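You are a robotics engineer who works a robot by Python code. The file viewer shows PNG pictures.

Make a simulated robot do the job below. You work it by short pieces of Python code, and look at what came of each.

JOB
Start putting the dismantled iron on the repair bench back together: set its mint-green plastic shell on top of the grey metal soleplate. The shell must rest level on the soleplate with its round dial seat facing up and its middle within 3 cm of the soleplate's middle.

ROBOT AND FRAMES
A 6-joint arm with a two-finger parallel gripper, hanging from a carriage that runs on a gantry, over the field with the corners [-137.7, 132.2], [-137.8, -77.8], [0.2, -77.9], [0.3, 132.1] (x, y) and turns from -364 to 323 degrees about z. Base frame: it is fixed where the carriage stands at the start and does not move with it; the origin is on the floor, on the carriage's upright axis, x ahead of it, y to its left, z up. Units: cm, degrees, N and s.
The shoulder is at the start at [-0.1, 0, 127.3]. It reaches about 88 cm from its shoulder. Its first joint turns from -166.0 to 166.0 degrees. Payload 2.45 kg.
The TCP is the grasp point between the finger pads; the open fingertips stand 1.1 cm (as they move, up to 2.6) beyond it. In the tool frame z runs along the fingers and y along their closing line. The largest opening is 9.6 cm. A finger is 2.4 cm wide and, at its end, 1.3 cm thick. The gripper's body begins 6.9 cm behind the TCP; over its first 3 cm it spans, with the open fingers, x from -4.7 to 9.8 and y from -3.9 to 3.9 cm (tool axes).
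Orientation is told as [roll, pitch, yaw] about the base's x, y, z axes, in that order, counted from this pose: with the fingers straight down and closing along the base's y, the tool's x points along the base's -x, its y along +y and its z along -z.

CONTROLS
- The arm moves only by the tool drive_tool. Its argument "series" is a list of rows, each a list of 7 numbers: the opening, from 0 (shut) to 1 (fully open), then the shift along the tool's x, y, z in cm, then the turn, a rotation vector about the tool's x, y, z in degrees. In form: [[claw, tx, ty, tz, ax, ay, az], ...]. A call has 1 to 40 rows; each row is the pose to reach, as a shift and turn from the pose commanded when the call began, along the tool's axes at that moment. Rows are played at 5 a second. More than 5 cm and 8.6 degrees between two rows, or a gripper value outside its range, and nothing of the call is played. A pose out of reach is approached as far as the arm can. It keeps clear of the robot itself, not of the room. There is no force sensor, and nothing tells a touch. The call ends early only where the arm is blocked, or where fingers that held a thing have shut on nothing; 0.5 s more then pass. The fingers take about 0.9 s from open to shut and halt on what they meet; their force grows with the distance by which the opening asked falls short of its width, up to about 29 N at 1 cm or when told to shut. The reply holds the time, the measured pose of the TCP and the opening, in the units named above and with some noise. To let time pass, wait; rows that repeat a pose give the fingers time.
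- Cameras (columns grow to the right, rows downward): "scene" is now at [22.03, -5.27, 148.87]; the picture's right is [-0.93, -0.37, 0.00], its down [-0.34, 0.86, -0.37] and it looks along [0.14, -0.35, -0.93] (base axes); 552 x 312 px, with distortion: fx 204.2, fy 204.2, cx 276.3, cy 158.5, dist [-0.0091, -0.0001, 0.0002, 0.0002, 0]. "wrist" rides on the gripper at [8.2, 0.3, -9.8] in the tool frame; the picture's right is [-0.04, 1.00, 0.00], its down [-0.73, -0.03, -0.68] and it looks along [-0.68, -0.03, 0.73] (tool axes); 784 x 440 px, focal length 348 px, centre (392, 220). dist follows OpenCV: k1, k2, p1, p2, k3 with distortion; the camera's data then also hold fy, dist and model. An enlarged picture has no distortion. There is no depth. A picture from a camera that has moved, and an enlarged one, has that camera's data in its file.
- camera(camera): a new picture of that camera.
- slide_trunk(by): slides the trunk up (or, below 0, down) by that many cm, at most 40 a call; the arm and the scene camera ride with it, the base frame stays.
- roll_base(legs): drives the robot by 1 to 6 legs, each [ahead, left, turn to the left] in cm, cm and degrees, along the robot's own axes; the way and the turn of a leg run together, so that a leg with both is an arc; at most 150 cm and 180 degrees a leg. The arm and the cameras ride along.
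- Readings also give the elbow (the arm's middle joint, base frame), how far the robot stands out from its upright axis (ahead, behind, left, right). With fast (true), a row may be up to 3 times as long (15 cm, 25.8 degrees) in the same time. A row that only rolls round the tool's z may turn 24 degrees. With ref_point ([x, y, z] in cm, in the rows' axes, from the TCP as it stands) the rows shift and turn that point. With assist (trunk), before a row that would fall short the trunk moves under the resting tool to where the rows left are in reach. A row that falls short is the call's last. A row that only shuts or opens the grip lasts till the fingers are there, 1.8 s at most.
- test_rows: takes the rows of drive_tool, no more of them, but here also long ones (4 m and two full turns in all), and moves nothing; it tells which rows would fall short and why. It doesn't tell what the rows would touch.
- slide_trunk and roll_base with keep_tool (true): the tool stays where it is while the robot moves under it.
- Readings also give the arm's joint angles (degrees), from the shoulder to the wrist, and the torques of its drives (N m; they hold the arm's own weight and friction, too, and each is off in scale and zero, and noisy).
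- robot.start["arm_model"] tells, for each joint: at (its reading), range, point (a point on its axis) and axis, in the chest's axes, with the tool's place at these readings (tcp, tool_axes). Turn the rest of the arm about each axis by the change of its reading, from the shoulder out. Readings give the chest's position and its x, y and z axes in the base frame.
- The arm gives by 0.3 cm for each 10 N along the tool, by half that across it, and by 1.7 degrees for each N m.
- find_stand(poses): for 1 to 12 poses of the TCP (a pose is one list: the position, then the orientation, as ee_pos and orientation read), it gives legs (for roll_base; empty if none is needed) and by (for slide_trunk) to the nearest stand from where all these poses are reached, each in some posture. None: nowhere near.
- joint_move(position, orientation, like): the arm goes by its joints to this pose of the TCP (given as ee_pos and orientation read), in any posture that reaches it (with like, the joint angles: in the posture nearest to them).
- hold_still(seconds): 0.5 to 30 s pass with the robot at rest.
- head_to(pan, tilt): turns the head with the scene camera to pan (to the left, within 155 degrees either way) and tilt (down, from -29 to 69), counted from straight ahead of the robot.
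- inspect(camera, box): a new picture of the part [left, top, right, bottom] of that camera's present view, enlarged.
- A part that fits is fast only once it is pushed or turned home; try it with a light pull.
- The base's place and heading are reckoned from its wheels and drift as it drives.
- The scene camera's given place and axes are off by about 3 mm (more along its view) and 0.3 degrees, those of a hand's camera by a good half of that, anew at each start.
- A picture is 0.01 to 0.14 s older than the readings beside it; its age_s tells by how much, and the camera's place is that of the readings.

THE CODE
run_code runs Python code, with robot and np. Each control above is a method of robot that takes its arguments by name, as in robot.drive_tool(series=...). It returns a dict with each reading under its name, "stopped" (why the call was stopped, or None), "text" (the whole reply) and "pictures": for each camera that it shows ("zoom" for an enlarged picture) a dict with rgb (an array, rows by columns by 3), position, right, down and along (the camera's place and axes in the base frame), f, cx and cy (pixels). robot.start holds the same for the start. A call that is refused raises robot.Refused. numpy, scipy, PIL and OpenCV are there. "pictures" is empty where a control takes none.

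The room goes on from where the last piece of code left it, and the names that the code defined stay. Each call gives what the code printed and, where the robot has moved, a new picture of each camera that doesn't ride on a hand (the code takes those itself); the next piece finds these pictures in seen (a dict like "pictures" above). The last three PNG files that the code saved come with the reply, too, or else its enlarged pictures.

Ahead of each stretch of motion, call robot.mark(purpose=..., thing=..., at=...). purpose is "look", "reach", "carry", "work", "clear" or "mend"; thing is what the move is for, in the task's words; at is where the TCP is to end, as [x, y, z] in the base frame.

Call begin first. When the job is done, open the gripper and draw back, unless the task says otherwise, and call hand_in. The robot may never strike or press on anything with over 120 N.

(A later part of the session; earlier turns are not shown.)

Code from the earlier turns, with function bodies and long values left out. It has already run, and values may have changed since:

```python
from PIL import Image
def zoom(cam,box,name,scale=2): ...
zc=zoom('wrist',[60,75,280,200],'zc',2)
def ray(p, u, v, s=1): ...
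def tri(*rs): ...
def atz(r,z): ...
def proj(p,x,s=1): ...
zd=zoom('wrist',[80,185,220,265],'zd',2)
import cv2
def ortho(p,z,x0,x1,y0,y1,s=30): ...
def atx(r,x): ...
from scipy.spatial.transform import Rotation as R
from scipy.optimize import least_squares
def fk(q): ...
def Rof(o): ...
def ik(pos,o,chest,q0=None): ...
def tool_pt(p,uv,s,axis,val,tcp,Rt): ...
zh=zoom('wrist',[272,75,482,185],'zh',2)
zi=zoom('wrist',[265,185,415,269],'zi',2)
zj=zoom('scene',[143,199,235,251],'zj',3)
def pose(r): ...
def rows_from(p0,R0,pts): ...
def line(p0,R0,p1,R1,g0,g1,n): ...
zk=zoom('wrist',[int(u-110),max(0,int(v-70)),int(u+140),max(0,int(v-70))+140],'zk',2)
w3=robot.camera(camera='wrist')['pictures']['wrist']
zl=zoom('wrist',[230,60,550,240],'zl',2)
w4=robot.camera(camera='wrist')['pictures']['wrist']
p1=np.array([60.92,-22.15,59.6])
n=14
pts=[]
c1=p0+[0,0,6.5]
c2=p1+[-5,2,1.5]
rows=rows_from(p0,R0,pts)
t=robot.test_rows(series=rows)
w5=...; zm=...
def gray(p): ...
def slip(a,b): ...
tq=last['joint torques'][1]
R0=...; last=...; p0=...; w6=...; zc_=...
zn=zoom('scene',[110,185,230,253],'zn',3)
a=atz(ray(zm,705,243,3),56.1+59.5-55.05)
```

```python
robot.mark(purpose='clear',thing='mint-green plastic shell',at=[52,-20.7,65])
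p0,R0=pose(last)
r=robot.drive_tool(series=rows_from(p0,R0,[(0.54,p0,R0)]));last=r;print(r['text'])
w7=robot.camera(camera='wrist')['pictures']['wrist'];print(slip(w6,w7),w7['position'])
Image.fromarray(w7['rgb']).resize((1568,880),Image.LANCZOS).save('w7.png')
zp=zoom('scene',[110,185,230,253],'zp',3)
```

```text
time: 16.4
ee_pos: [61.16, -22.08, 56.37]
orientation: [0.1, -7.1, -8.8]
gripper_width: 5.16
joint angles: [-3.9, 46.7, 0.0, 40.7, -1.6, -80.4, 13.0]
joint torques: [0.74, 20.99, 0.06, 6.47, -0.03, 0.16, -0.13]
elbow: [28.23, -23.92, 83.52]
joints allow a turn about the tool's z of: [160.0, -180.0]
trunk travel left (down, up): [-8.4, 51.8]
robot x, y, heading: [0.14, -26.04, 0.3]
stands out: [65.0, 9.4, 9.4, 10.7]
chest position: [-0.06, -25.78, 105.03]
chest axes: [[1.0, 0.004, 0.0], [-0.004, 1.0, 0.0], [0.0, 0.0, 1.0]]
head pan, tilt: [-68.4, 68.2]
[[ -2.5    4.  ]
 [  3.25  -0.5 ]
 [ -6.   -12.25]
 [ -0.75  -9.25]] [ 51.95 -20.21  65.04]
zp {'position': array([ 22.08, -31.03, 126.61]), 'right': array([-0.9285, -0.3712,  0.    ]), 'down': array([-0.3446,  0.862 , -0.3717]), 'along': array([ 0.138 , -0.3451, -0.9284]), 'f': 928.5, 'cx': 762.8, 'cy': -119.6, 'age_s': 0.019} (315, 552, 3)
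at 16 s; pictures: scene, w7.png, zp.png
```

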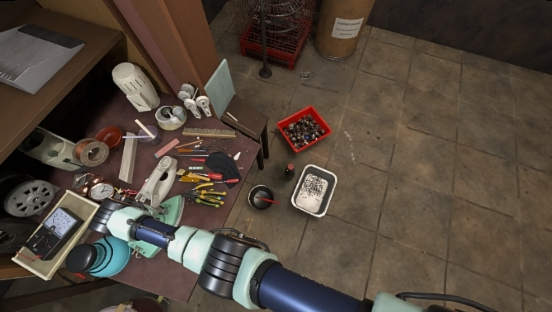

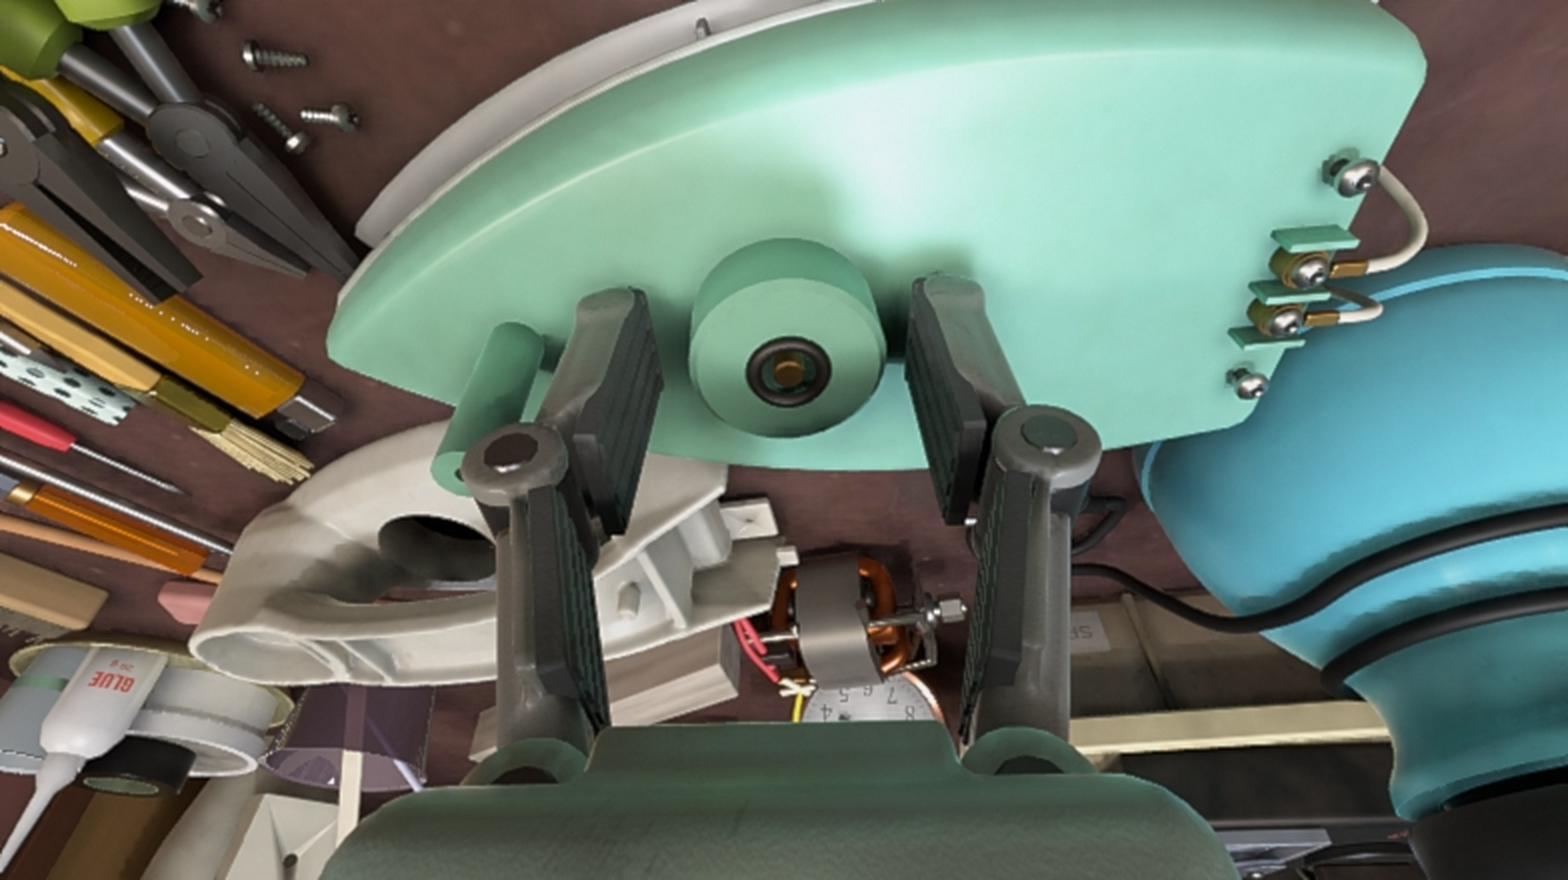

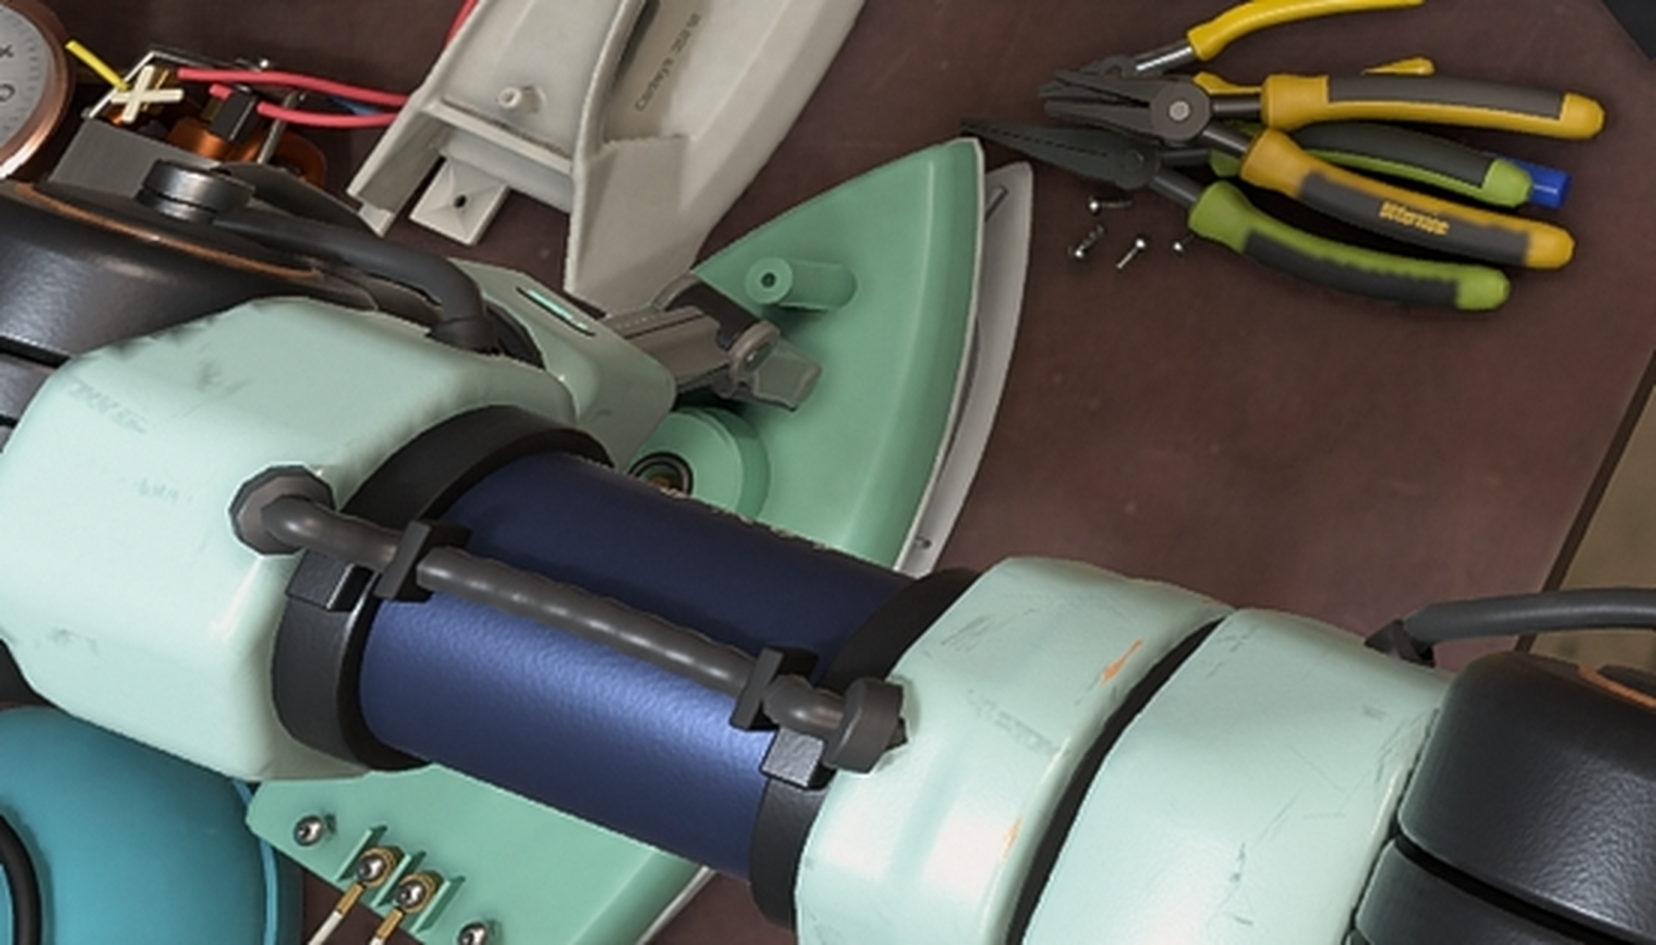

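```python
zq=zoom('wrist',[560,60,740,220],'zq',2)
zr=zoom('wrist',[160,110,450,273],'zr',2)
# shell model from the wrist views (original place)
M={'dial':tri(ray(zc,580,618,2),ray(zh,641,621,2),ray(zl,804,286,2))[0],
'post':tri(ray(zc,204,737,2),ray(zh,272,747,2),ray(zl,183,442,2))[0],
'scrR':tri(ray(zc,1120,358,2),ray(zh,1304,342,2),ray(w3,1266,90,2))[0],
'scrL':tri(ray(zc,1260,609,2),ray(zh,1321,616,2),ray(w3,1180,272,2))[0],
'tR':tri(ray(zc,1164,466,2),ray(zh,1307,458,2),ray(w3,1229,172,2))[0],
'tL':tri(ray(zc,1199,525,2),ray(zh,1312,525,2),ray(w3,1210,216,2))[0]}
print(M)
def fit(obs):
    def f(x):
        Rm=R.from_euler('xyz',x[3:],degrees=True).as_matrix();e=[]
        for k,p,uv,s_ in obs: e+=list(proj(p,Rm@(M[k]-M['dial'])+x[:3],s_)-uv)
        return e
    r=least_squares(f,[61.2,-22.1,55.6,0,0,-15.7]);return r.x.round(2),np.abs(r.fun).max().round(1)
o6=[('dial',w6,(781,373),2),('post',w6,(468,467),2),('scrR',w6,(1377,203),2),('scrL',w6,(1247,392),2),('tR',w6,(1318,292),2),('tL',w6,(1286,338),2)]
o7=[('dial',w7,(789,374),2),('post',w7,(463,475),2),('scrR',w7,(1365,178),2),('scrL',w7,(1257,387),2),('tR',w7,(1317,274),2),('tL',w7,(1291,324),2)]
x6=fit(o6);x7=fit(o7);print(x6,x7)
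def tf(x,p): return R.from_euler('xyz',x[3:],degrees=True).apply(p)+x[:3]
def itf(x,p): return R.from_euler('xyz',x[3:],degrees=True).inv().apply(np.array(p)-x[:3])
for n,p in [('spindle',[61.72,-20.97,53.35]),('termR',[59.4,-13.02,51.9]),('termL',[65.13,-13.94,52.0]),('rearR',[58.2,-11.3,51.5]),('rearL',[67,-12.6,51.5]),('tip',[59.7,-32,51.5]),('near rib',[56.8,-22.4,51.5]),('near rib rear',[57.6,-14.5,51.5]),('far',[66.2,-21,51.5]),('yellow',[66,-15.4,52.2])]:
    print(n,(tf(x7[0],itf(x6[0],p))-p).round(2))
```

```text
zq {'position': array([ 51.95, -20.21,  65.04]), 'right': array([0.192 , 0.9813, 0.0074]), 'down': array([ 0.6322, -0.1295,  0.764 ]), 'along': array([ 0.7507, -0.142 , -0.6452]), 'f': 956.8, 'cx': -294.0, 'cy': 440.0, 'age_s': 0.041} (440, 784, 3)
zr {'position': array([ 51.95, -20.21,  65.04]), 'right': array([0.192 , 0.9813, 0.0074]), 'down': array([ 0.6322, -0.1295,  0.764 ]), 'along': array([ 0.7507, -0.142 , -0.6452]), 'f': 939.2, 'cx': 626.8, 'cy': 296.9, 'age_s': 0.041} (440, 784, 3)
{'dial': array([ 46.34, -16.53,  54.04]), 'post': array([ 47.06, -22.07,  56.1 ]), 'scrR': array([42.66, -6.44, 52.81]), 'scrL': array([47.4 , -5.82, 52.78]), 'tR': array([44.44, -6.31, 53.03]), 'tL': array([45.57, -6.14, 53.04])}
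(array([ 61.24, -22.06,  55.6 ,  -0.25,   1.08, -15.31]), np.float64(3.5)) (array([ 61.02, -21.84,  55.59,  -2.17,  -6.89, -15.04]), np.float64(3.1))
spindle [ 0.06  0.07 -0.  ]
termR [ 0.27 -0.07 -0.82]
termL [ 0.21 -0.02 -0.04]
rearR [ 0.33 -0.11 -1.09]
rearL [ 0.26 -0.04  0.1 ]
tip [ 0.29 -0.05  0.52]
near rib [ 0.33 -0.09 -0.5 ]
near rib rear [ 0.33 -0.1  -0.94]
far [ 0.26 -0.03  0.58]
yellow [0.18 0.01 0.16]
at 16 s; pictures: zq.png, zr.png
```

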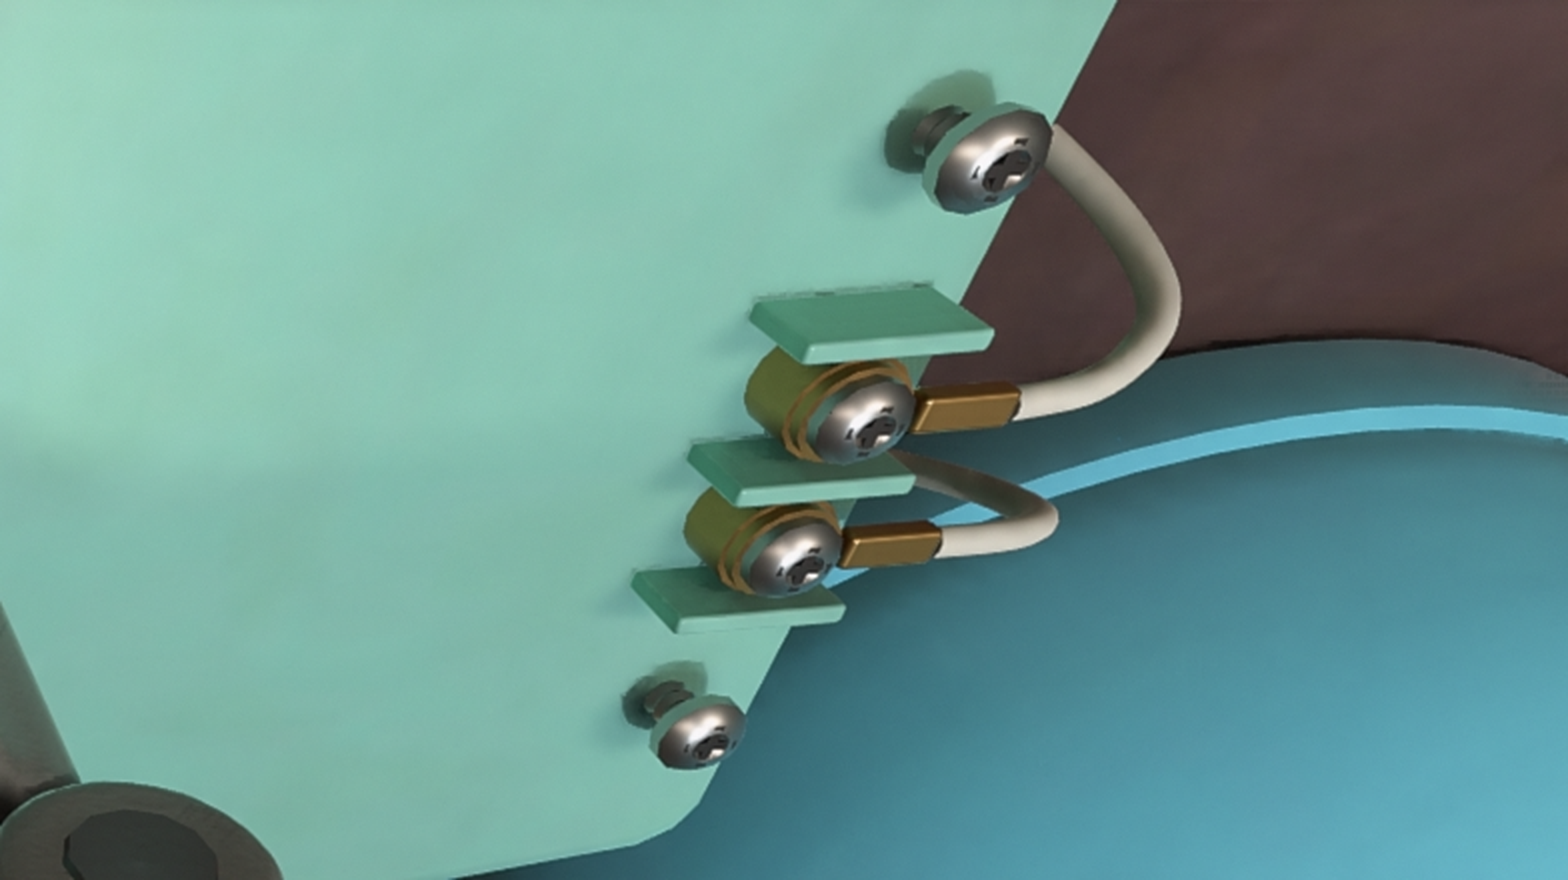

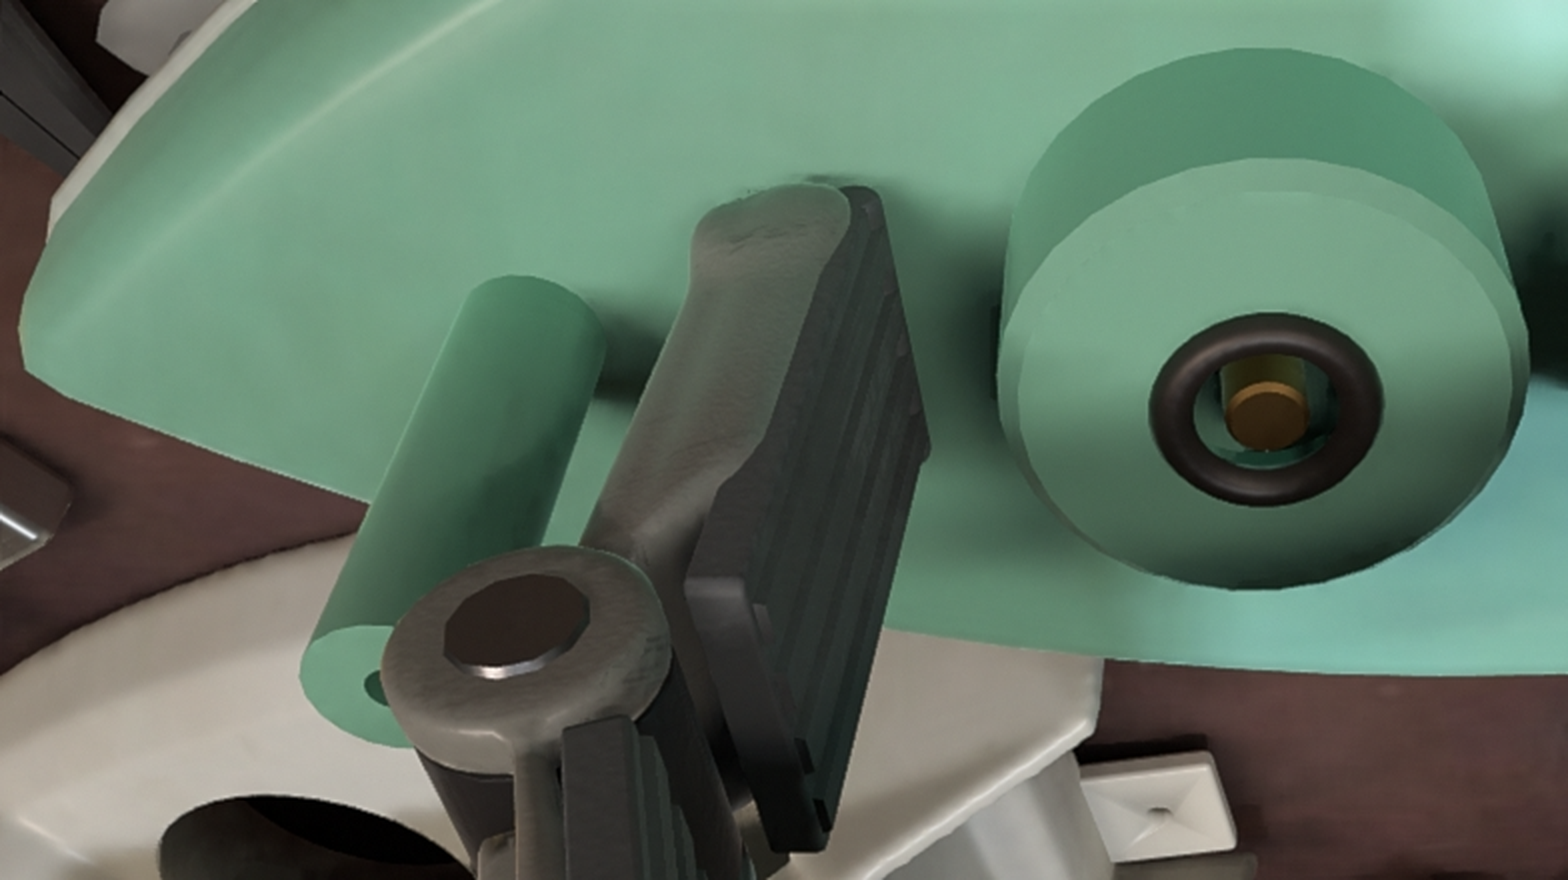

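```python
def lortho(p,z,org,ang,u0,u1,v0,v1,s=45):
    # local frame: u lateral (+ toward far side), v along (+ toward rear)
    c,sn=np.cos(np.radians(ang)),np.sin(np.radians(ang))
    U,V=np.meshgrid(np.arange(u0,u1,1/s),np.arange(v1,v0,-1/s))
    D=np.stack([org[0]+c*U-sn*V,org[1]+sn*U+c*V,np.full_like(U,z)],-1)-p['position']
    zz=D@p['along'];u=p['cx']+p['f']*(D@p['right'])/zz;v=p['cy']+p['f']*(D@p['down'])/zz
    im=cv2.remap(p['rgb'],u.astype('f4'),v.astype('f4'),cv2.INTER_CUBIC);g=im.copy()
    for x in range(int(u0),int(u1)+1):
        cv2.line(g,(int((x-u0)*s),0),(int((x-u0)*s),im.shape[0]),(255,255,0),1);cv2.putText(im,str(x),(int((x-u0)*s)+2,12),0,.45,(255,255,0))
    for y in range(int(v0),int(v1)+1):
        cv2.line(g,(0,int((v1-y)*s)),(im.shape[1],int((v1-y)*s)),(255,255,0),1);cv2.putText(im,str(y),(2,int((v1-y)*s)-2),0,.45,(255,255,0))
    return cv2.addWeighted(im,.7,g,.3,0)
so=(61.15,-22.2);sa=-8.7
print('ring end outer',tri(ray(zi,1320,336,2),ray(zk,813,583,2)),'rib',tri(ray(zi,968,262,2),ray(zk,570,491,2),ray(zd,1146,341,2),ray(zl,648,783,2)),'yellow',tri(ray(zi,1189,722,2),ray(w3,777,578,2),ray(w4,774,672,2)),'stack',tri(ray(zi,936,577,2),ray(zk,518,744,2),ray(w4,690,637,2)))
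Image.fromarray(np.hstack([lortho(p,51.4,so,sa,-6.5,6.5,-11,11.5,42) for p in (zi,zk,zd)])).save('o3.png')
Image.fromarray(np.hstack([lortho(zh,50.1,(46.34,-16.53),7.2,-6.5,6.5,-11,13.5,42),lortho(zh,52.3,(46.34,-16.53),7.2,-6.5,6.5,-11,13.5,42),lortho(zj,50.3,(61.62,-22.0),-8.6,-6.5,6.5,-11,13.5,42)])).save('o4.png')
```

```text
ring end outer (array([ 58.75, -13.19,  51.23]), [0.03, 0.03]) rib (array([ 57.44, -17.95,  51.01]), [0.01, 0.07, 0.05, 0.03]) yellow (array([ 65.48, -15.33,  52.32]), [0.04, 0.05, 0.03]) stack (array([ 62.07, -18.79,  52.41]), [0.06, 0.04, 0.03])
at 16 s; pictures: o3.png, o4.png
```

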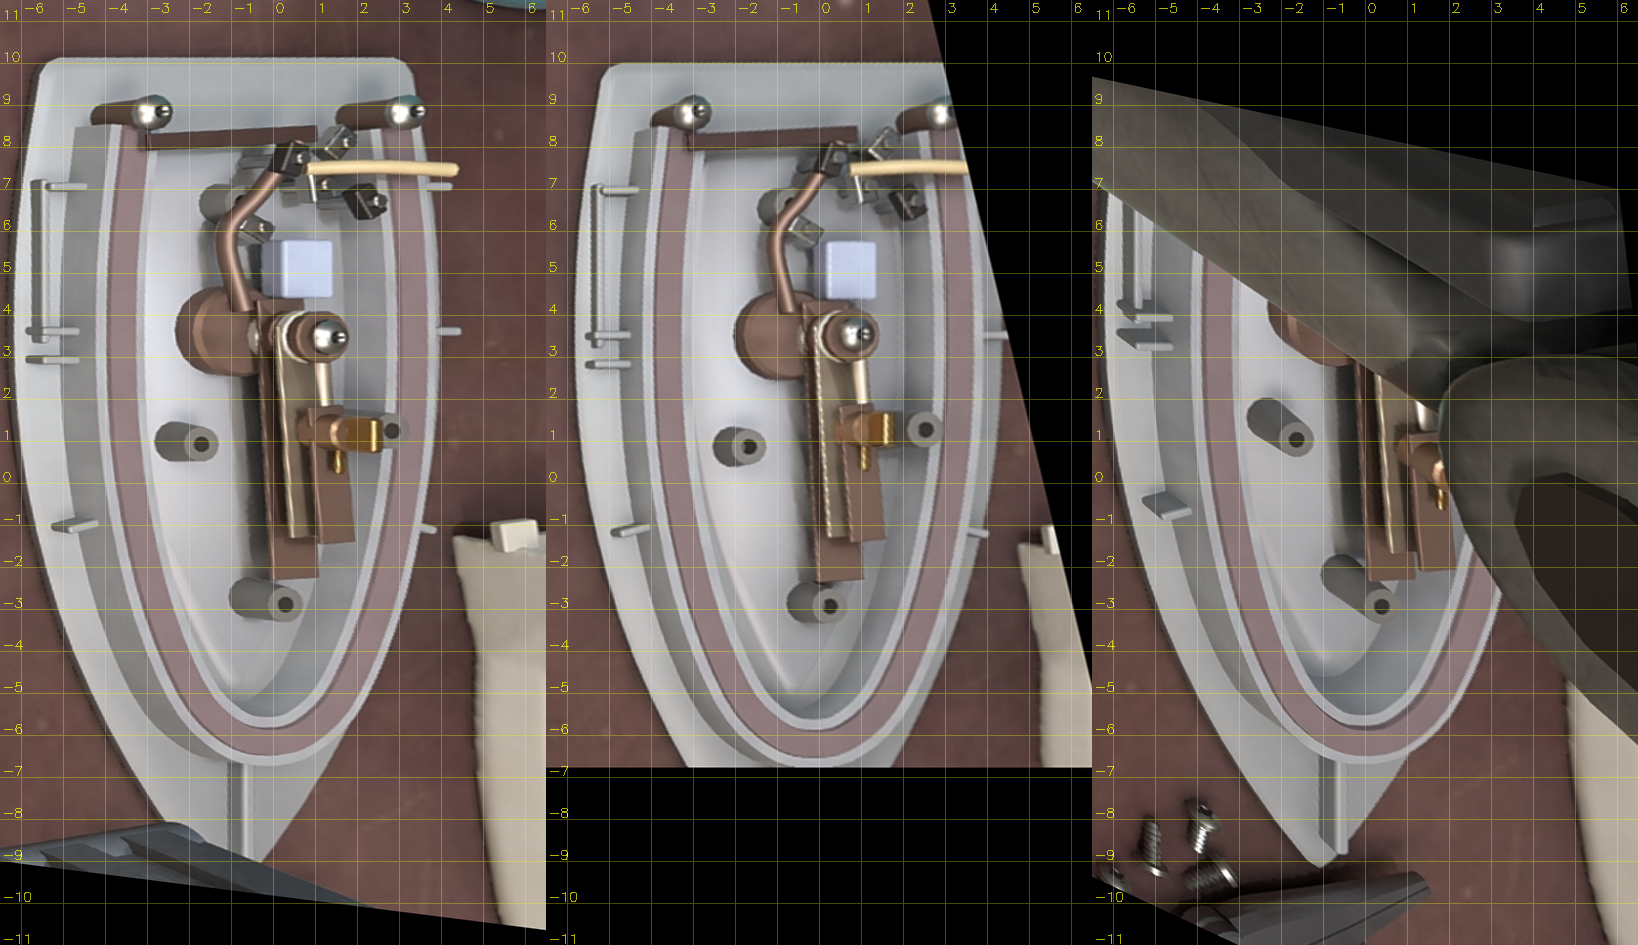

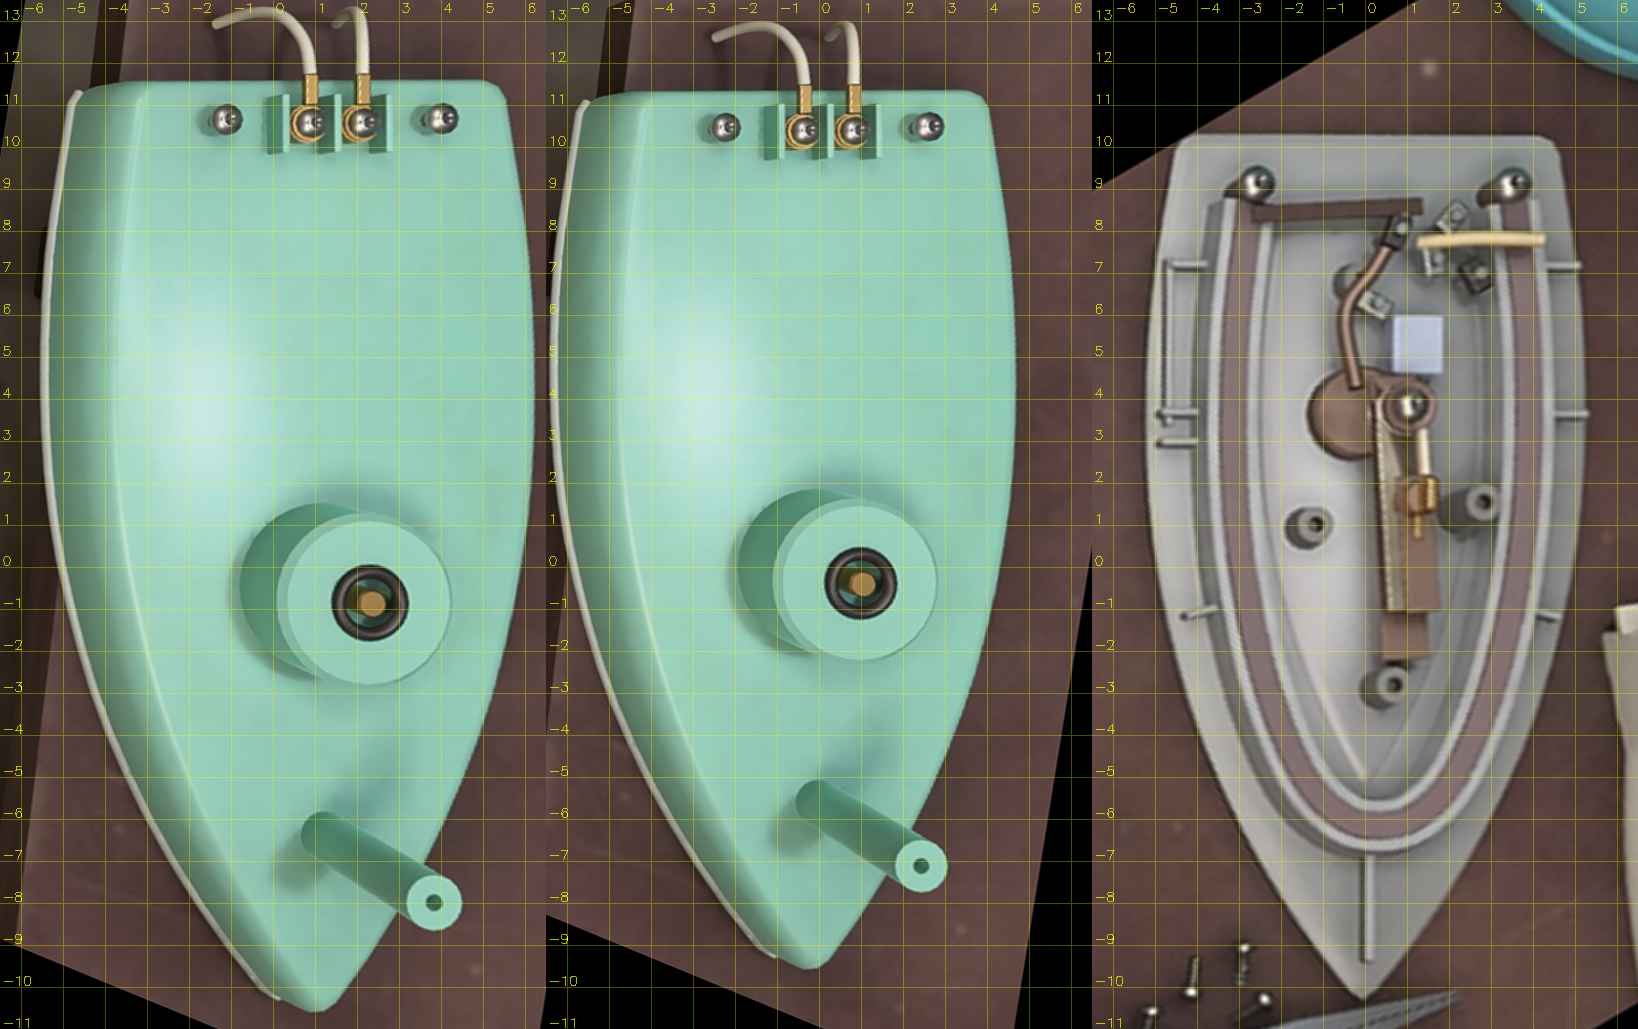

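```python
from scipy.optimize import linprog
from scipy.interpolate import PchipInterpolator as PI
from matplotlib.path import Path
plate=PI([-10.25,-8,-6,-3,0,4,7,10.25],[0.1,1.65,2.85,4.15,4.95,5.25,5.05,4.5])
ringo=PI([-6.8,-6.6,-6,-5,-3,0,4,8.5],[0.01,.75,1.5,2.2,3.0,3.6,3.85,3.55])
shw=PI([-10.25,-9,-7,-5,-3,0,2,5,8,11.35],[0.1,.95,2.25,3.3,4.15,5.0,5.35,5.5,5.35,4.75])
g=0.1
U,V=np.meshgrid(np.arange(-12,12,g),np.arange(-15,16,g));H=np.zeros_like(U);L=np.zeros(U.shape,int)
names=['table','plate','ring','rib','rail','termR','termL','spindle','stack','yellow','ridge','misc','pliers']
def put(m,h,n):
    h=np.broadcast_to(h,U.shape);m=m&(h>H);H[m]=h[m];L[m]=names.index(n)
put((abs(V)<10.25)&(abs(U)<plate(np.clip(V,-10.25,10.25))),.3,'plate')
ro=ringo(np.clip(V,-6.8,8.5));put((V>-6.8)&(V<8.5)&(abs(U)<ro)&((abs(U)>ro-1.15)|(V<-5.6)),1.3,'ring')
for v,w in [(7.1,4.9),(3.5,5.1),(-1.15,4.4)]: put((abs(V-v)<.11)&(abs(U)<w)&(abs(U)>3),.97,'rib')
put((abs(V-2.85)<.11)&(U>-5.1)&(U<-3),.97,'rib');put((abs(U+4.85)<.11)&(V>3.3)&(V<7.1),.75,'rail')
put(np.hypot(U+3.05,V-8.8)<.4,1.95-1.5*((U+3.05)**2+(V-8.8)**2),'termR');put(np.hypot(U-2.75,V-8.8)<.4,2.08-1.5*((U-2.75)**2+(V-8.8)**2),'termL')
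put((abs(U-.38)<.15)&(abs(V-1.3)<.36),3.35,'spindle');put(np.hypot(U-.4,V-3.5)<.4,2.48,'stack')
put((abs(V-7.45)<.15)&(U>.3)&(U<3.3),1.95+.16*U,'yellow');put((abs(U)<.12)&(V<-6.7)&(V>-9.4),1.0,'ridge')
put((abs(V-8.2)<.2)&(U>-3)&(U<1),1.45,'misc');put((V>6.3)&(V<8.4)&(U>-.3)&(U<2.2),1.85,'misc')
put((U<1.8)&(U>-4)&(V<-10.1+(U-1.8)*.3)&(V>-13),1.0,'pliers')
vs=np.linspace(-10.25,11.35,80);outl=np.r_[np.c_[shw(vs),vs],np.c_[-shw(vs[::-1]),vs[::-1]]]
mk=np.zeros((600,400),np.uint8);cv2.fillPoly(mk,[np.round((outl+[10,15])*20).astype(np.int32)],1)
DT=cv2.distanceTransform(mk,cv2.DIST_L2,5)/20
print('centroid',(shw(vs)*vs).sum()/shw(vs).sum())
from scipy.spatial import ConvexHull
def rest(du,dv,yaw,t=.45,c=1.9,sl=.6):
    cs,sn=np.cos(np.radians(yaw)),np.sin(np.radians(yaw))
    a=cs*(U-du)+sn*(V-dv);b=-sn*(U-du)+cs*(V-dv)
    d=DT[np.clip(np.round((b+15)*20).astype(int),0,599),np.clip(np.round((a+10)*20).astype(int),0,399)]
    m=d>0;under=np.clip((d-t)/sl,0,1)*1.8
    Q=np.c_[a[m],b[m]-c,(H-under)[m]];l=L[m];k=Q[:,2]>-.01;Q=Q[k];l=l[k]
    hv=ConvexHull(Q).vertices;Q=Q[hv];l=l[hv]
    r=linprog([0,0,1],A_ub=-np.c_[Q[:,:2],np.ones(len(Q))],b_ub=-Q[:,2],bounds=[(None,None)]*3)
    w=-r.ineqlin.marginals
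    return np.degrees(np.arctan(np.hypot(*r.x[:2]))),np.degrees(r.x[:2]).round(1),round(r.x[2],2),[(names[l[i]],round(w[i],2)) for i in np.where(w>1e-4)[0]]
print('now',rest(0.07,0.15,0.5),rest(0.3,0.1,0.5))
for yaw in (-25,-20,-15,-10,-5,0,5,10,15,20,25):
    print('yaw',yaw,' du:',np.arange(-1,1.8,.25))
    for dv in np.arange(-2.5,2.1,.5):
        row=[rest(du,dv,yaw) for du in np.arange(-1,1.8,.25)]
        print('%5.1f'%dv,' '.join('%4.1f%s'%(x[0],'*' if any(n in('table','pliers') for n,_ in x[3]) else ' ') for x in row))
```

```text
Traceback (most recent call last):
  File "code21", line 3, in <module>
    from matplotlib.path import Path
ModuleNotFoundError: No module named 'matplotlib'
at 16 s; pictures: none, as the robot has not moved
```

```python
plate=PI([-10.25,-8,-6,-3,0,4,7,10.25],[0.1,1.65,2.85,4.15,4.95,5.25,5.05,4.5])
ringo=PI([-6.8,-6.6,-6,-5,-3,0,4,8.5],[0.01,.75,1.5,2.2,3.0,3.6,3.85,3.55])
shw=PI([-10.25,-9,-7,-5,-3,0,2,5,8,11.35],[0.1,.95,2.25,3.3,4.15,5.0,5.35,5.5,5.35,4.75])
g=0.1
U,V=np.meshgrid(np.arange(-12,12,g),np.arange(-15,16,g));H=np.zeros_like(U);L=np.zeros(U.shape,int)
names=['table','plate','ring','rib','rail','termR','termL','spindle','stack','yellow','ridge','misc','pliers']
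def put(m,h,n):
    h=np.broadcast_to(h,U.shape);m=m&(h>H);H[m]=h[m];L[m]=names.index(n)
put((abs(V)<10.25)&(abs(U)<plate(np.clip(V,-10.25,10.25))),.3,'plate')
ro=ringo(np.clip(V,-6.8,8.5));put((V>-6.8)&(V<8.5)&(abs(U)<ro)&((abs(U)>ro-1.15)|(V<-5.6)),1.3,'ring')
for v,w in [(7.1,4.9),(3.5,5.1),(-1.15,4.4)]: put((abs(V-v)<.11)&(abs(U)<w)&(abs(U)>3),.97,'rib')
put((abs(V-2.85)<.11)&(U>-5.1)&(U<-3),.97,'rib');put((abs(U+4.85)<.11)&(V>3.3)&(V<7.1),.75,'rail')
put(np.hypot(U+3.05,V-8.8)<.4,1.95-1.5*((U+3.05)**2+(V-8.8)**2),'termR');put(np.hypot(U-2.75,V-8.8)<.4,2.08-1.5*((U-2.75)**2+(V-8.8)**2),'termL')
put((abs(U-.38)<.15)&(abs(V-1.3)<.36),3.35,'spindle');put(np.hypot(U-.4,V-3.5)<.4,2.48,'stack')
put((abs(V-7.45)<.15)&(U>.3)&(U<3.3),1.95+.16*U,'yellow');put((abs(U)<.12)&(V<-6.7)&(V>-9.4),1.0,'ridge')
put((abs(V-8.2)<.2)&(U>-3)&(U<1),1.45,'misc');put((V>6.3)&(V<8.4)&(U>-.3)&(U<2.2),1.85,'misc')
put((U<1.8)&(U>-4)&(V<-10.1+(U-1.8)*.3)&(V>-13),1.0,'pliers')
vs=np.linspace(-10.25,11.35,80);outl=np.r_[np.c_[shw(vs),vs],np.c_[-shw(vs[::-1]),vs[::-1]]]
mk=np.zeros((600,400),np.uint8);cv2.fillPoly(mk,[np.round((outl+[10,15])*20).astype(np.int32)],1)
DT=cv2.distanceTransform(mk,cv2.DIST_L2,5)/20
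print('centroid',(shw(vs)*vs).sum()/shw(vs).sum())
from scipy.spatial import ConvexHull
def rest(du,dv,yaw,t=.45,c=1.9,sl=.6):
    cs,sn=np.cos(np.radians(yaw)),np.sin(np.radians(yaw))
    a=cs*(U-du)+sn*(V-dv);b=-sn*(U-du)+cs*(V-dv)
    d=DT[np.clip(np.round((b+15)*20).astype(int),0,599),np.clip(np.round((a+10)*20).astype(int),0,399)]
    m=d>0;under=np.clip((d-t)/sl,0,1)*1.8
    Q=np.c_[a[m],b[m]-c,(H-under)[m]];l=L[m];k=Q[:,2]>-.01;Q=Q[k];l=l[k]
    hv=ConvexHull(Q).vertices;Q=Q[hv];l=l[hv]
    r=linprog([0,0,1],A_ub=-np.c_[Q[:,:2],np.ones(len(Q))],b_ub=-Q[:,2],bounds=[(None,None)]*3)
    w=-r.ineqlin.marginals
    return np.degrees(np.arctan(np.hypot(*r.x[:2]))),np.degrees(r.x[:2]).round(1),round(r.x[2],2),[(names[l[i]],round(float(w[i]),2)) for i in np.where(w>1e-4)[0]]
print('now',rest(0.07,0.15,0.5),rest(0.3,0.1,0.5))
for yaw in (-25,-20,-15,-10,-5,0,5,10,15,20,25):
    print('yaw',yaw,' du:',np.arange(-1,1.8,.25))
    for dv in np.arange(-2.5,2.1,.5):
        row=[rest(du,dv,yaw) for du in np.arange(-1,1.8,.25)]
        print('%5.1f'%dv,' '.join('%4.1f%s'%(x[0],'*' if any(n in('table','pliers') for n,_ in x[3]) else ' ') for x in row))
```

```text
9.7*  8.9*  7.9*  7.7*  7.7*  9.2*  9.2*  9.2*
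  1.5  7.6   6.7   4.5   4.5   9.7*  9.4*  8.7*  7.5*  7.5*  7.4*  7.4*  8.8*
  2.0  7.3*  7.5*  5.3   5.3   9.6*  9.4*  9.1*  7.3*  7.3*  7.2*  7.2*  7.1*
yaw -15  du: [-1.   -0.75 -0.5  -0.25  0.    0.25  0.5   0.75  1.    1.25  1.5   1.75]
 -2.5  3.5*  2.9*  2.5*  3.2*  4.0*  4.6*  4.6*  4.7*  4.6*  5.0*  4.9*  4.9*
 -2.0  2.8*  2.9*  3.0*  3.0*  3.0*  5.1*  5.4*  5.3* 16.2* 15.9* 15.2* 14.8*
 -1.5  3.1   3.5   3.3   3.3   2.6*  4.7   8.0  13.6* 13.4* 12.8* 12.3* 11.9*
 -1.0  1.9   2.9   3.1   3.4   4.8  14.9* 14.4* 13.8* 13.4* 13.0* 12.7* 12.3*
 -0.5  6.9   1.9   3.3   3.5   6.5  12.0* 14.1* 13.6* 13.5* 13.0* 12.8* 12.4*
  0.0  7.8   4.7   2.0   4.1  10.5* 11.3* 11.7* 11.2* 12.0* 12.5* 12.4* 12.0*
  0.5  6.5   4.8   3.0   5.2  10.0   9.6   9.8* 10.9* 11.0* 10.6* 11.3* 11.1*
  1.0  7.7   7.7   8.1*  7.1  10.2* 10.2*  9.7   9.4*  7.8* 10.6* 10.3* 10.0*
  1.5  7.7   7.7   7.7   8.2*  9.7* 10.1*  9.8*  9.6*  8.8*  7.5*  7.4* 10.0*
  2.0  6.8*  7.5*  7.5*  7.3*  8.7*  9.6*  9.7*  9.6*  9.2*  7.3*  7.3*  7.3*
yaw -10  du: [-1.   -0.75 -0.5  -0.25  0.    0.25  0.5   0.75  1.    1.25  1.5   1.75]
 -2.5  2.3*  2.3*  2.5*  2.5*  2.5*  3.0*  4.4*  3.5*  4.8*  4.7*  4.7*  5.1*
 -2.0  8.3*  5.8*  3.2*  2.9*  3.0*  3.0*  3.7*  2.9*  5.0*  4.8*  4.8*  4.6*
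 -1.5  7.8*  7.9*  3.5*  2.6*  2.7*  6.0* 10.2* 10.8* 13.0* 13.1* 12.6* 12.1*
 -1.0  9.9   9.6   7.8   4.2   3.1  15.7* 15.2* 14.6* 14.1* 13.5* 13.0* 12.4*
 -0.5  9.0   9.5   6.2   7.3   4.4  13.4* 13.0* 13.9* 13.4* 13.4* 12.9* 12.5*
  0.0 10.0   6.5   6.1   4.7   2.1  10.7* 13.0* 12.5* 12.1* 12.4* 12.6* 12.1*
  0.5 11.9   6.5   7.7   7.7   8.3  10.0* 10.6* 11.8* 12.1* 11.7* 11.4* 11.6*
  1.0 11.4   7.9*  7.7   7.7   7.5   8.9* 10.2* 10.3* 10.1* 11.1* 11.4* 11.0*
  1.5  7.2*  7.1*  7.7   7.7   7.6   7.7*  9.7* 10.1* 10.0*  9.8*  9.0* 10.4*
  2.0 10.9*  7.3*  7.5*  7.5*  7.5*  7.1*  9.0*  9.7* 10.0*  9.8*  9.5*  7.3*
yaw -5  du: [-1.   -0.75 -0.5  -0.25  0.    0.25  0.5   0.75  1.    1.25  1.5   1.75]
 -2.5  2.6*  2.7*  2.7*  2.7*  2.7*  2.9*  2.9*  2.9*  3.1*  3.9*  3.4*  2.9*
 -2.0  4.7*  5.6*  5.9*  6.4*  7.1*  3.8*  3.0*  3.0*  3.0*  3.4*  3.2*  2.9*
 -1.5 13.4*  9.9*  8.0*  6.9*  7.0*  2.5* 11.5* 12.9* 12.1* 13.2* 13.0* 12.5*
 -1.0 13.4* 12.5*  8.2*  7.0*  7.1*  2.6* 15.7* 15.1* 14.4* 13.8* 13.2* 12.6*
 -0.5 13.4* 14.0* 11.5   6.2   6.2   0.0  14.5* 13.8* 13.4* 13.6* 13.4* 12.9*
  0.0 13.3* 14.0* 10.0   6.1   5.9   7.6   9.4* 13.8* 13.4* 12.8* 12.5* 12.4*
  0.5 13.0* 13.2*  8.9   7.7   7.7   7.7   7.6   8.6* 12.2* 12.8* 12.5* 12.0*
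  1.0 12.3* 12.3*  9.9*  8.0   7.7   7.7   7.6   7.6*  9.8* 11.7* 12.5* 12.0*
  1.5 11.2* 11.0*  7.6*  7.9*  7.6*  7.5*  7.5*  7.3*  9.4* 10.3* 10.3* 11.0*
  2.0 10.8*  6.9*  7.3*  7.5*  7.3*  7.3*  7.2*  7.0*  8.4* 10.0* 10.2* 10.0*
yaw 0  du: [-1.   -0.75 -0.5  -0.25  0.    0.25  0.5   0.75  1.    1.25  1.5   1.75]
 -2.5  2.9*  2.9*  3.0*  3.0*  3.0*  3.0*  3.0*  3.0*  3.0*  3.1*  3.1*  3.0*
 -2.0  2.8*  2.8*  2.8*  2.9*  2.9*  2.9*  2.9*  2.9*  2.9*  2.9*  2.8*  2.7*
 -1.5 13.0* 13.5* 14.0* 14.6* 10.2*  7.3*  2.5* 15.3* 14.7* 14.2* 13.6* 13.1*
 -1.0 13.1* 13.6* 14.1* 14.7*  8.8*  6.5*  2.6* 15.5* 14.8* 14.2* 13.7* 13.2*
 -0.5 13.1* 13.4* 13.8* 13.9*  7.8   6.2   0.0  15.2* 14.5* 14.0* 13.4* 13.0*
  0.0 12.8* 13.4* 13.8* 13.4*  8.1*  7.7   7.7  13.9* 14.5* 14.0* 13.4* 13.0*
  0.5 12.8* 13.4* 13.2* 11.8*  8.5*  7.7   7.7   7.7  12.2* 13.2* 12.9* 13.0*
  1.0 12.3* 12.0* 11.7*  7.6*  8.2*  7.7   7.7   7.6*  7.6* 11.6* 11.5* 12.2*
  1.5 11.1* 11.0*  7.3*  7.3*  7.9*  7.8*  7.4*  7.4*  7.3*  7.1* 11.1* 11.0*
  2.0 10.1*  7.0*  7.1*  7.1*  7.5*  7.5*  7.2*  7.1*  7.1*  6.8*  7.9* 10.1*
yaw 5  du: [-1.   -0.75 -0.5  -0.25  0.    0.25  0.5   0.75  1.    1.25  1.5   1.75]
 -2.5  6.3*  6.4*  6.1*  3.2*  3.2*  3.3*  3.3*  3.7*  3.7*  3.7*  3.3*  3.0*
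 -2.0  6.3*  6.4*  2.9*  2.7*  2.7*  2.7*  2.7*  2.7*  2.6*  2.6*  2.7*  3.0*
 -1.5 11.9* 10.8*  8.4*  7.7*  7.0*  7.4*  3.8*  9.7* 15.2* 14.6* 14.0* 13.5*
 -1.0 13.0* 13.2* 13.7* 14.3* 13.8   9.2   2.6* 12.9* 15.3* 14.7* 14.1* 13.6*
 -0.5 12.9* 13.0* 13.5* 13.7* 13.1*  7.2   0.0  15.0  15.2* 14.7* 14.0* 13.6*
  0.0 12.6* 12.8* 12.8* 13.2*  9.9*  8.5*  8.4*  8.1  14.8* 14.2* 13.9* 13.6*
  0.5 12.0* 12.3* 12.8* 10.0*  7.9*  8.0*  8.6*  8.0   7.7  13.7* 12.9* 12.8*
  1.0 12.0* 12.3* 11.1*  7.6*  7.7*  7.7*  8.2*  7.8*  7.5*  7.9* 12.4* 12.5*
  1.5 10.9* 11.2*  7.3*  7.4*  7.4*  7.5*  7.8*  7.3*  7.3*  7.2* 10.7* 11.3*
  2.0  9.2*  7.1*  7.1*  7.2*  7.2*  7.2*  7.5*  7.0*  7.0*  7.0*  6.9* 10.6*
yaw 10  du: [-1.   -0.75 -0.5  -0.25  0.    0.25  0.5   0.75  1.    1.25  1.5   1.75]
 -2.5  6.3*  6.5*  6.7*  7.3*  7.3*  8.3*  8.1*  3.9*  4.1*  4.0*  3.1*  3.2*
 -2.0  6.1*  6.3*  6.5*  6.6*  6.7*  2.7*  2.7*  2.7*  9.9*  9.7*  9.8*  9.2*
 -1.5 10.3*  9.1*  8.1*  7.8*  6.4*  2.8*  2.7*  2.6*  9.8*  9.8* 12.8* 13.3*
 -1.0 12.5* 12.9* 13.2* 13.6* 13.7* 13.1   6.5   2.0   9.9* 12.9  14.5* 14.0*
 -0.5 12.6* 12.9* 13.3* 13.6* 13.3*  9.6   7.9   0.0   7.5  13.7  14.5* 14.0*
  0.0 12.7* 13.0* 13.3* 12.0* 10.0*  9.6*  8.2   7.5   5.9  15.0  14.4* 13.9*
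  0.5 12.8* 13.1* 12.5*  9.9*  9.3*  8.1*  8.2*  8.3*  8.1* 12.4  14.2* 13.5*
  1.0 12.9* 12.9*  9.9*  7.4*  7.8*  7.9*  7.9*  8.0*  7.7*  7.5* 14.0* 13.2*
  1.5 12.6* 11.9*  8.0*  7.3*  7.5*  7.6*  7.6*  7.7*  7.9*  7.4*  7.9* 13.0*
  2.0 12.4* 10.1*  6.9*  7.3*  7.3*  7.4*  7.4*  7.6*  7.6*  6.9*  6.9*  9.0*
yaw 15  du: [-1.   -0.75 -0.5  -0.25  0.    0.25  0.5   0.75  1.    1.25  1.5   1.75]
 -2.5  5.6*  6.1*  6.5*  7.1*  8.3* 10.3  10.2  10.2  10.2   3.6*  3.1*  3.5*
 -2.0  5.7*  6.0*  6.2*  6.5*  6.6   6.8   6.9   7.0   3.3*  3.2* 11.4* 11.9*
 -1.5 10.6*  9.2   7.7   7.5   7.2   7.2   7.1   4.3*  2.5  10.8  12.3  11.5 
 -1.0 12.2* 12.4* 12.7* 12.9* 13.3* 13.3* 11.4   2.7   9.1  12.0  11.0  10.3 
 -0.5 12.3* 12.5* 12.7* 13.1* 13.0* 13.1*  3.3   4.3   7.2  10.3  10.2   9.9 
  0.0 12.3* 12.6* 12.7* 12.7* 12.9*  7.2   9.1*  7.3   5.9   7.5   7.5  14.0*
  0.5 12.3* 12.3* 12.4* 12.5* 12.0   4.7   7.8*  8.4*  8.5*  8.6*  7.6  14.2*
  1.0 12.1* 12.1* 12.3* 12.1   9.9*  7.7*  8.0*  8.1*  8.2*  8.3*  7.5* 14.0*
  1.5 11.9* 12.0* 12.1* 10.7*  7.8*  7.4*  7.8*  7.9*  7.9*  7.3*  7.5*  7.6*
  2.0 11.8* 11.9* 12.0*  9.1*  6.9*  7.5*  7.5*  7.6*  7.6*  7.6*  7.7*  7.9*
yaw 20  du: [-1.   -0.75 -0.5  -0.25  0.    0.25  0.5   0.75  1.    1.25  1.5   1.75]
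 -2.5 14.7* 14.9*  5.9*  6.3   7.0  10.4  10.4  10.4  10.3   9.2   7.2   9.0*
 -2.0 14.6*  5.5   5.7   6.0   6.2   6.4   6.7   6.9   6.8   5.6   4.8   2.8 
 -1.5 11.6* 10.7   8.8   7.4   7.0   6.9   6.7   6.1   5.9   5.6   2.9   2.4 
 -1.0 11.7* 11.9* 12.1* 12.3* 12.5* 12.5* 10.6   6.7   5.7   3.4   2.2   8.8 
 -0.5 11.8* 12.0* 12.1* 12.1* 12.3* 12.4*  9.1   6.4   4.9   2.8   8.8   9.5 
  0.0 11.7* 11.7* 11.9* 12.0* 12.2* 12.2   9.1   5.4   3.0   2.6   7.7   8.9 
  0.5 11.5* 11.6* 11.8* 11.9* 12.1* 12.2*  6.8   3.2   7.0   7.0   5.9   7.5 
  1.0 11.4* 11.5* 11.7* 11.8* 12.0* 12.1*  3.3   5.1   7.9*  8.3*  8.4*  8.4*
  1.5 11.3* 11.4* 11.6* 11.7* 11.8*  6.1   4.9   7.5*  8.0*  7.8*  7.8*  7.5*
  2.0 11.2* 11.3* 11.5* 11.5* 10.2*  3.8   7.1*  7.6*  7.7*  7.3*  7.2*  7.6*
yaw 25  du: [-1.   -0.75 -0.5  -0.25  0.    0.25  0.5   0.75  1.    1.25  1.5   1.75]
 -2.5 13.6* 14.0*  4.6   5.1   5.7   6.7   8.0  10.5  10.4   5.7   8.7*  8.8*
 -2.0 13.2*  5.4   5.3   5.3   5.7   5.9   6.2   6.3   5.2   5.0   4.7   5.3 
 -1.5 11.0* 11.2* 11.4*  9.2   7.5   6.3   5.7   5.7   5.7   5.2   5.4   5.5 
 -1.0 11.1* 11.3* 11.5* 11.5* 11.7* 11.9*  9.2   6.3   5.6   5.6   5.8   5.6 
 -0.5 11.1* 11.1* 11.2* 11.4* 11.6* 11.6   7.1   5.7   5.8   5.8   5.9   3.4 
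  0.0 10.8* 11.0* 11.2* 11.4* 11.5* 11.8*  9.1   7.3   5.9   5.7   3.5   2.7 
  0.5 10.8* 11.0* 11.1* 11.3* 11.5* 11.7*  9.1   7.3   6.0   3.5   3.4   7.1 
  1.0 10.7* 10.9* 11.0* 11.3* 11.4* 11.6*  9.1   6.3   3.7   3.8   7.0   7.5 
  1.5 10.7* 10.9* 11.0* 11.2* 11.3* 11.5* 11.6*  3.7   3.7   7.3   7.6*  7.7*
  2.0 10.6* 10.8* 10.9* 11.1* 11.2* 11.4*  3.8   3.7   7.4*  7.2*  7.2*  7.2*
at 16 s; pictures: none, as the robot has not moved
```

```python
print('now',rest(0.07,0.15,0.5),rest(0.3,0.1,0.5),rest(0.3,0.1,0.5,c=1.5),sep='\n')
HA,LA=H.copy(),L.copy()
# variant without the thin wire and small lugs
HB,LB=H.copy(),L.copy();m=(L==names.index('yellow'))|(L==names.index('misc'));HB[m]=np.where(abs(U[m])>2.5,1.3,.3);LB[m]=names.index('ring')
rng=np.random.default_rng(0)
S=[(rng.normal(0,.15),rng.normal(0,.15),rng.normal(0,.7),rng.uniform(.25,.6),rng.uniform(1.5,2.5),rng.uniform(.3,1.),i%2) for i in range(16)]
import time;t0=time.time();res=[]
def mc(du,dv,yaw,S=S,early=True):
    global H,L
    o=[]
    for a,b,c_,t,c,sl,var in S:
        H,L=(HA,LA) if var else (HB,LB)
        x=rest(du+a,dv+b,yaw+c_,t,c,sl);o.append((x[0],any(n in('table','pliers') for n,_ in x[3])))
        if early and len(o)==3 and np.mean([q[0] for q in o])>7.5: break
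    H,L=HA,LA
    return np.array(o)
for yaw in (-30,-25,-20,-16,-12):
    best=[]
    for du in np.arange(-1.8,0.3,.3):
        for dv in np.arange(-2.1,.7,.35):
            o=mc(du,dv,yaw);best.append((o[:,0].mean()+4*o[:,1].mean(),du,dv,o[:,0].mean(),o[:,0].max(),o[:,1].mean()))
    print(yaw);print(np.array(sorted(best)[:4]).round(2),round(time.time()-t0))
```

```text
now
(np.float64(7.988644874316366), array([ 3.5, -7.2]), np.float64(1.48), [('spindle', 0.95), ('rib', 0.0), ('table', 0.05)])
(np.float64(7.67835987587964), array([-1.8, -7.5]), np.float64(1.5), [('spindle', 0.93), ('rib', 0.05), ('yellow', 0.02)])
(np.float64(6.245253188062663), array([ 6.3, -0.1]), np.float64(1.55), [('spindle', 0.01), ('spindle', 0.99), ('rib', 0.0)])
-30
[[ 2.3  -1.5   0.    2.3   3.49  0.  ]
 [ 2.57 -1.8   0.    2.57  2.66  0.  ]
 [ 2.59 -1.8  -0.35  2.59  4.68  0.  ]
 [ 2.65 -1.8   0.35  2.65  2.66  0.  ]] 3
-25
[[ 2.31 -1.8   0.    2.31  3.32  0.  ]
 [ 2.45 -1.2  -0.35  2.45  2.76  0.  ]
 [ 2.49 -1.5   0.35  2.49  4.37  0.  ]
 [ 2.5  -1.8  -0.35  2.5   2.71  0.  ]] 7
-20
[[ 2.04 -0.6  -1.05  2.04  5.34  0.  ]
 [ 2.37 -1.2  -0.35  2.37  2.86  0.  ]
 [ 2.55 -1.5  -1.05  2.55  3.2   0.  ]
 [ 2.55 -0.9  -1.05  2.55  3.09  0.  ]] 10
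-16
[[ 2.41 -0.9  -1.05  2.41  3.42  0.  ]
 [ 2.96 -0.9  -1.4   2.96  3.73  0.  ]
 [ 3.02 -0.9  -0.7   3.02  7.45  0.  ]
 [ 3.03 -0.6  -1.4   3.03  3.5   0.  ]] 14
-12
[[ 3.8  -0.3  -1.05  3.55  6.46  0.06]
 [ 4.61 -0.3  -0.7   4.36 10.61  0.06]
 [ 5.15 -0.3  -1.4   3.15  6.46  0.5 ]
 [ 5.16 -0.6  -1.4   3.91  9.59  0.31]] 16
at 16 s; pictures: none, as the robot has not moved
```

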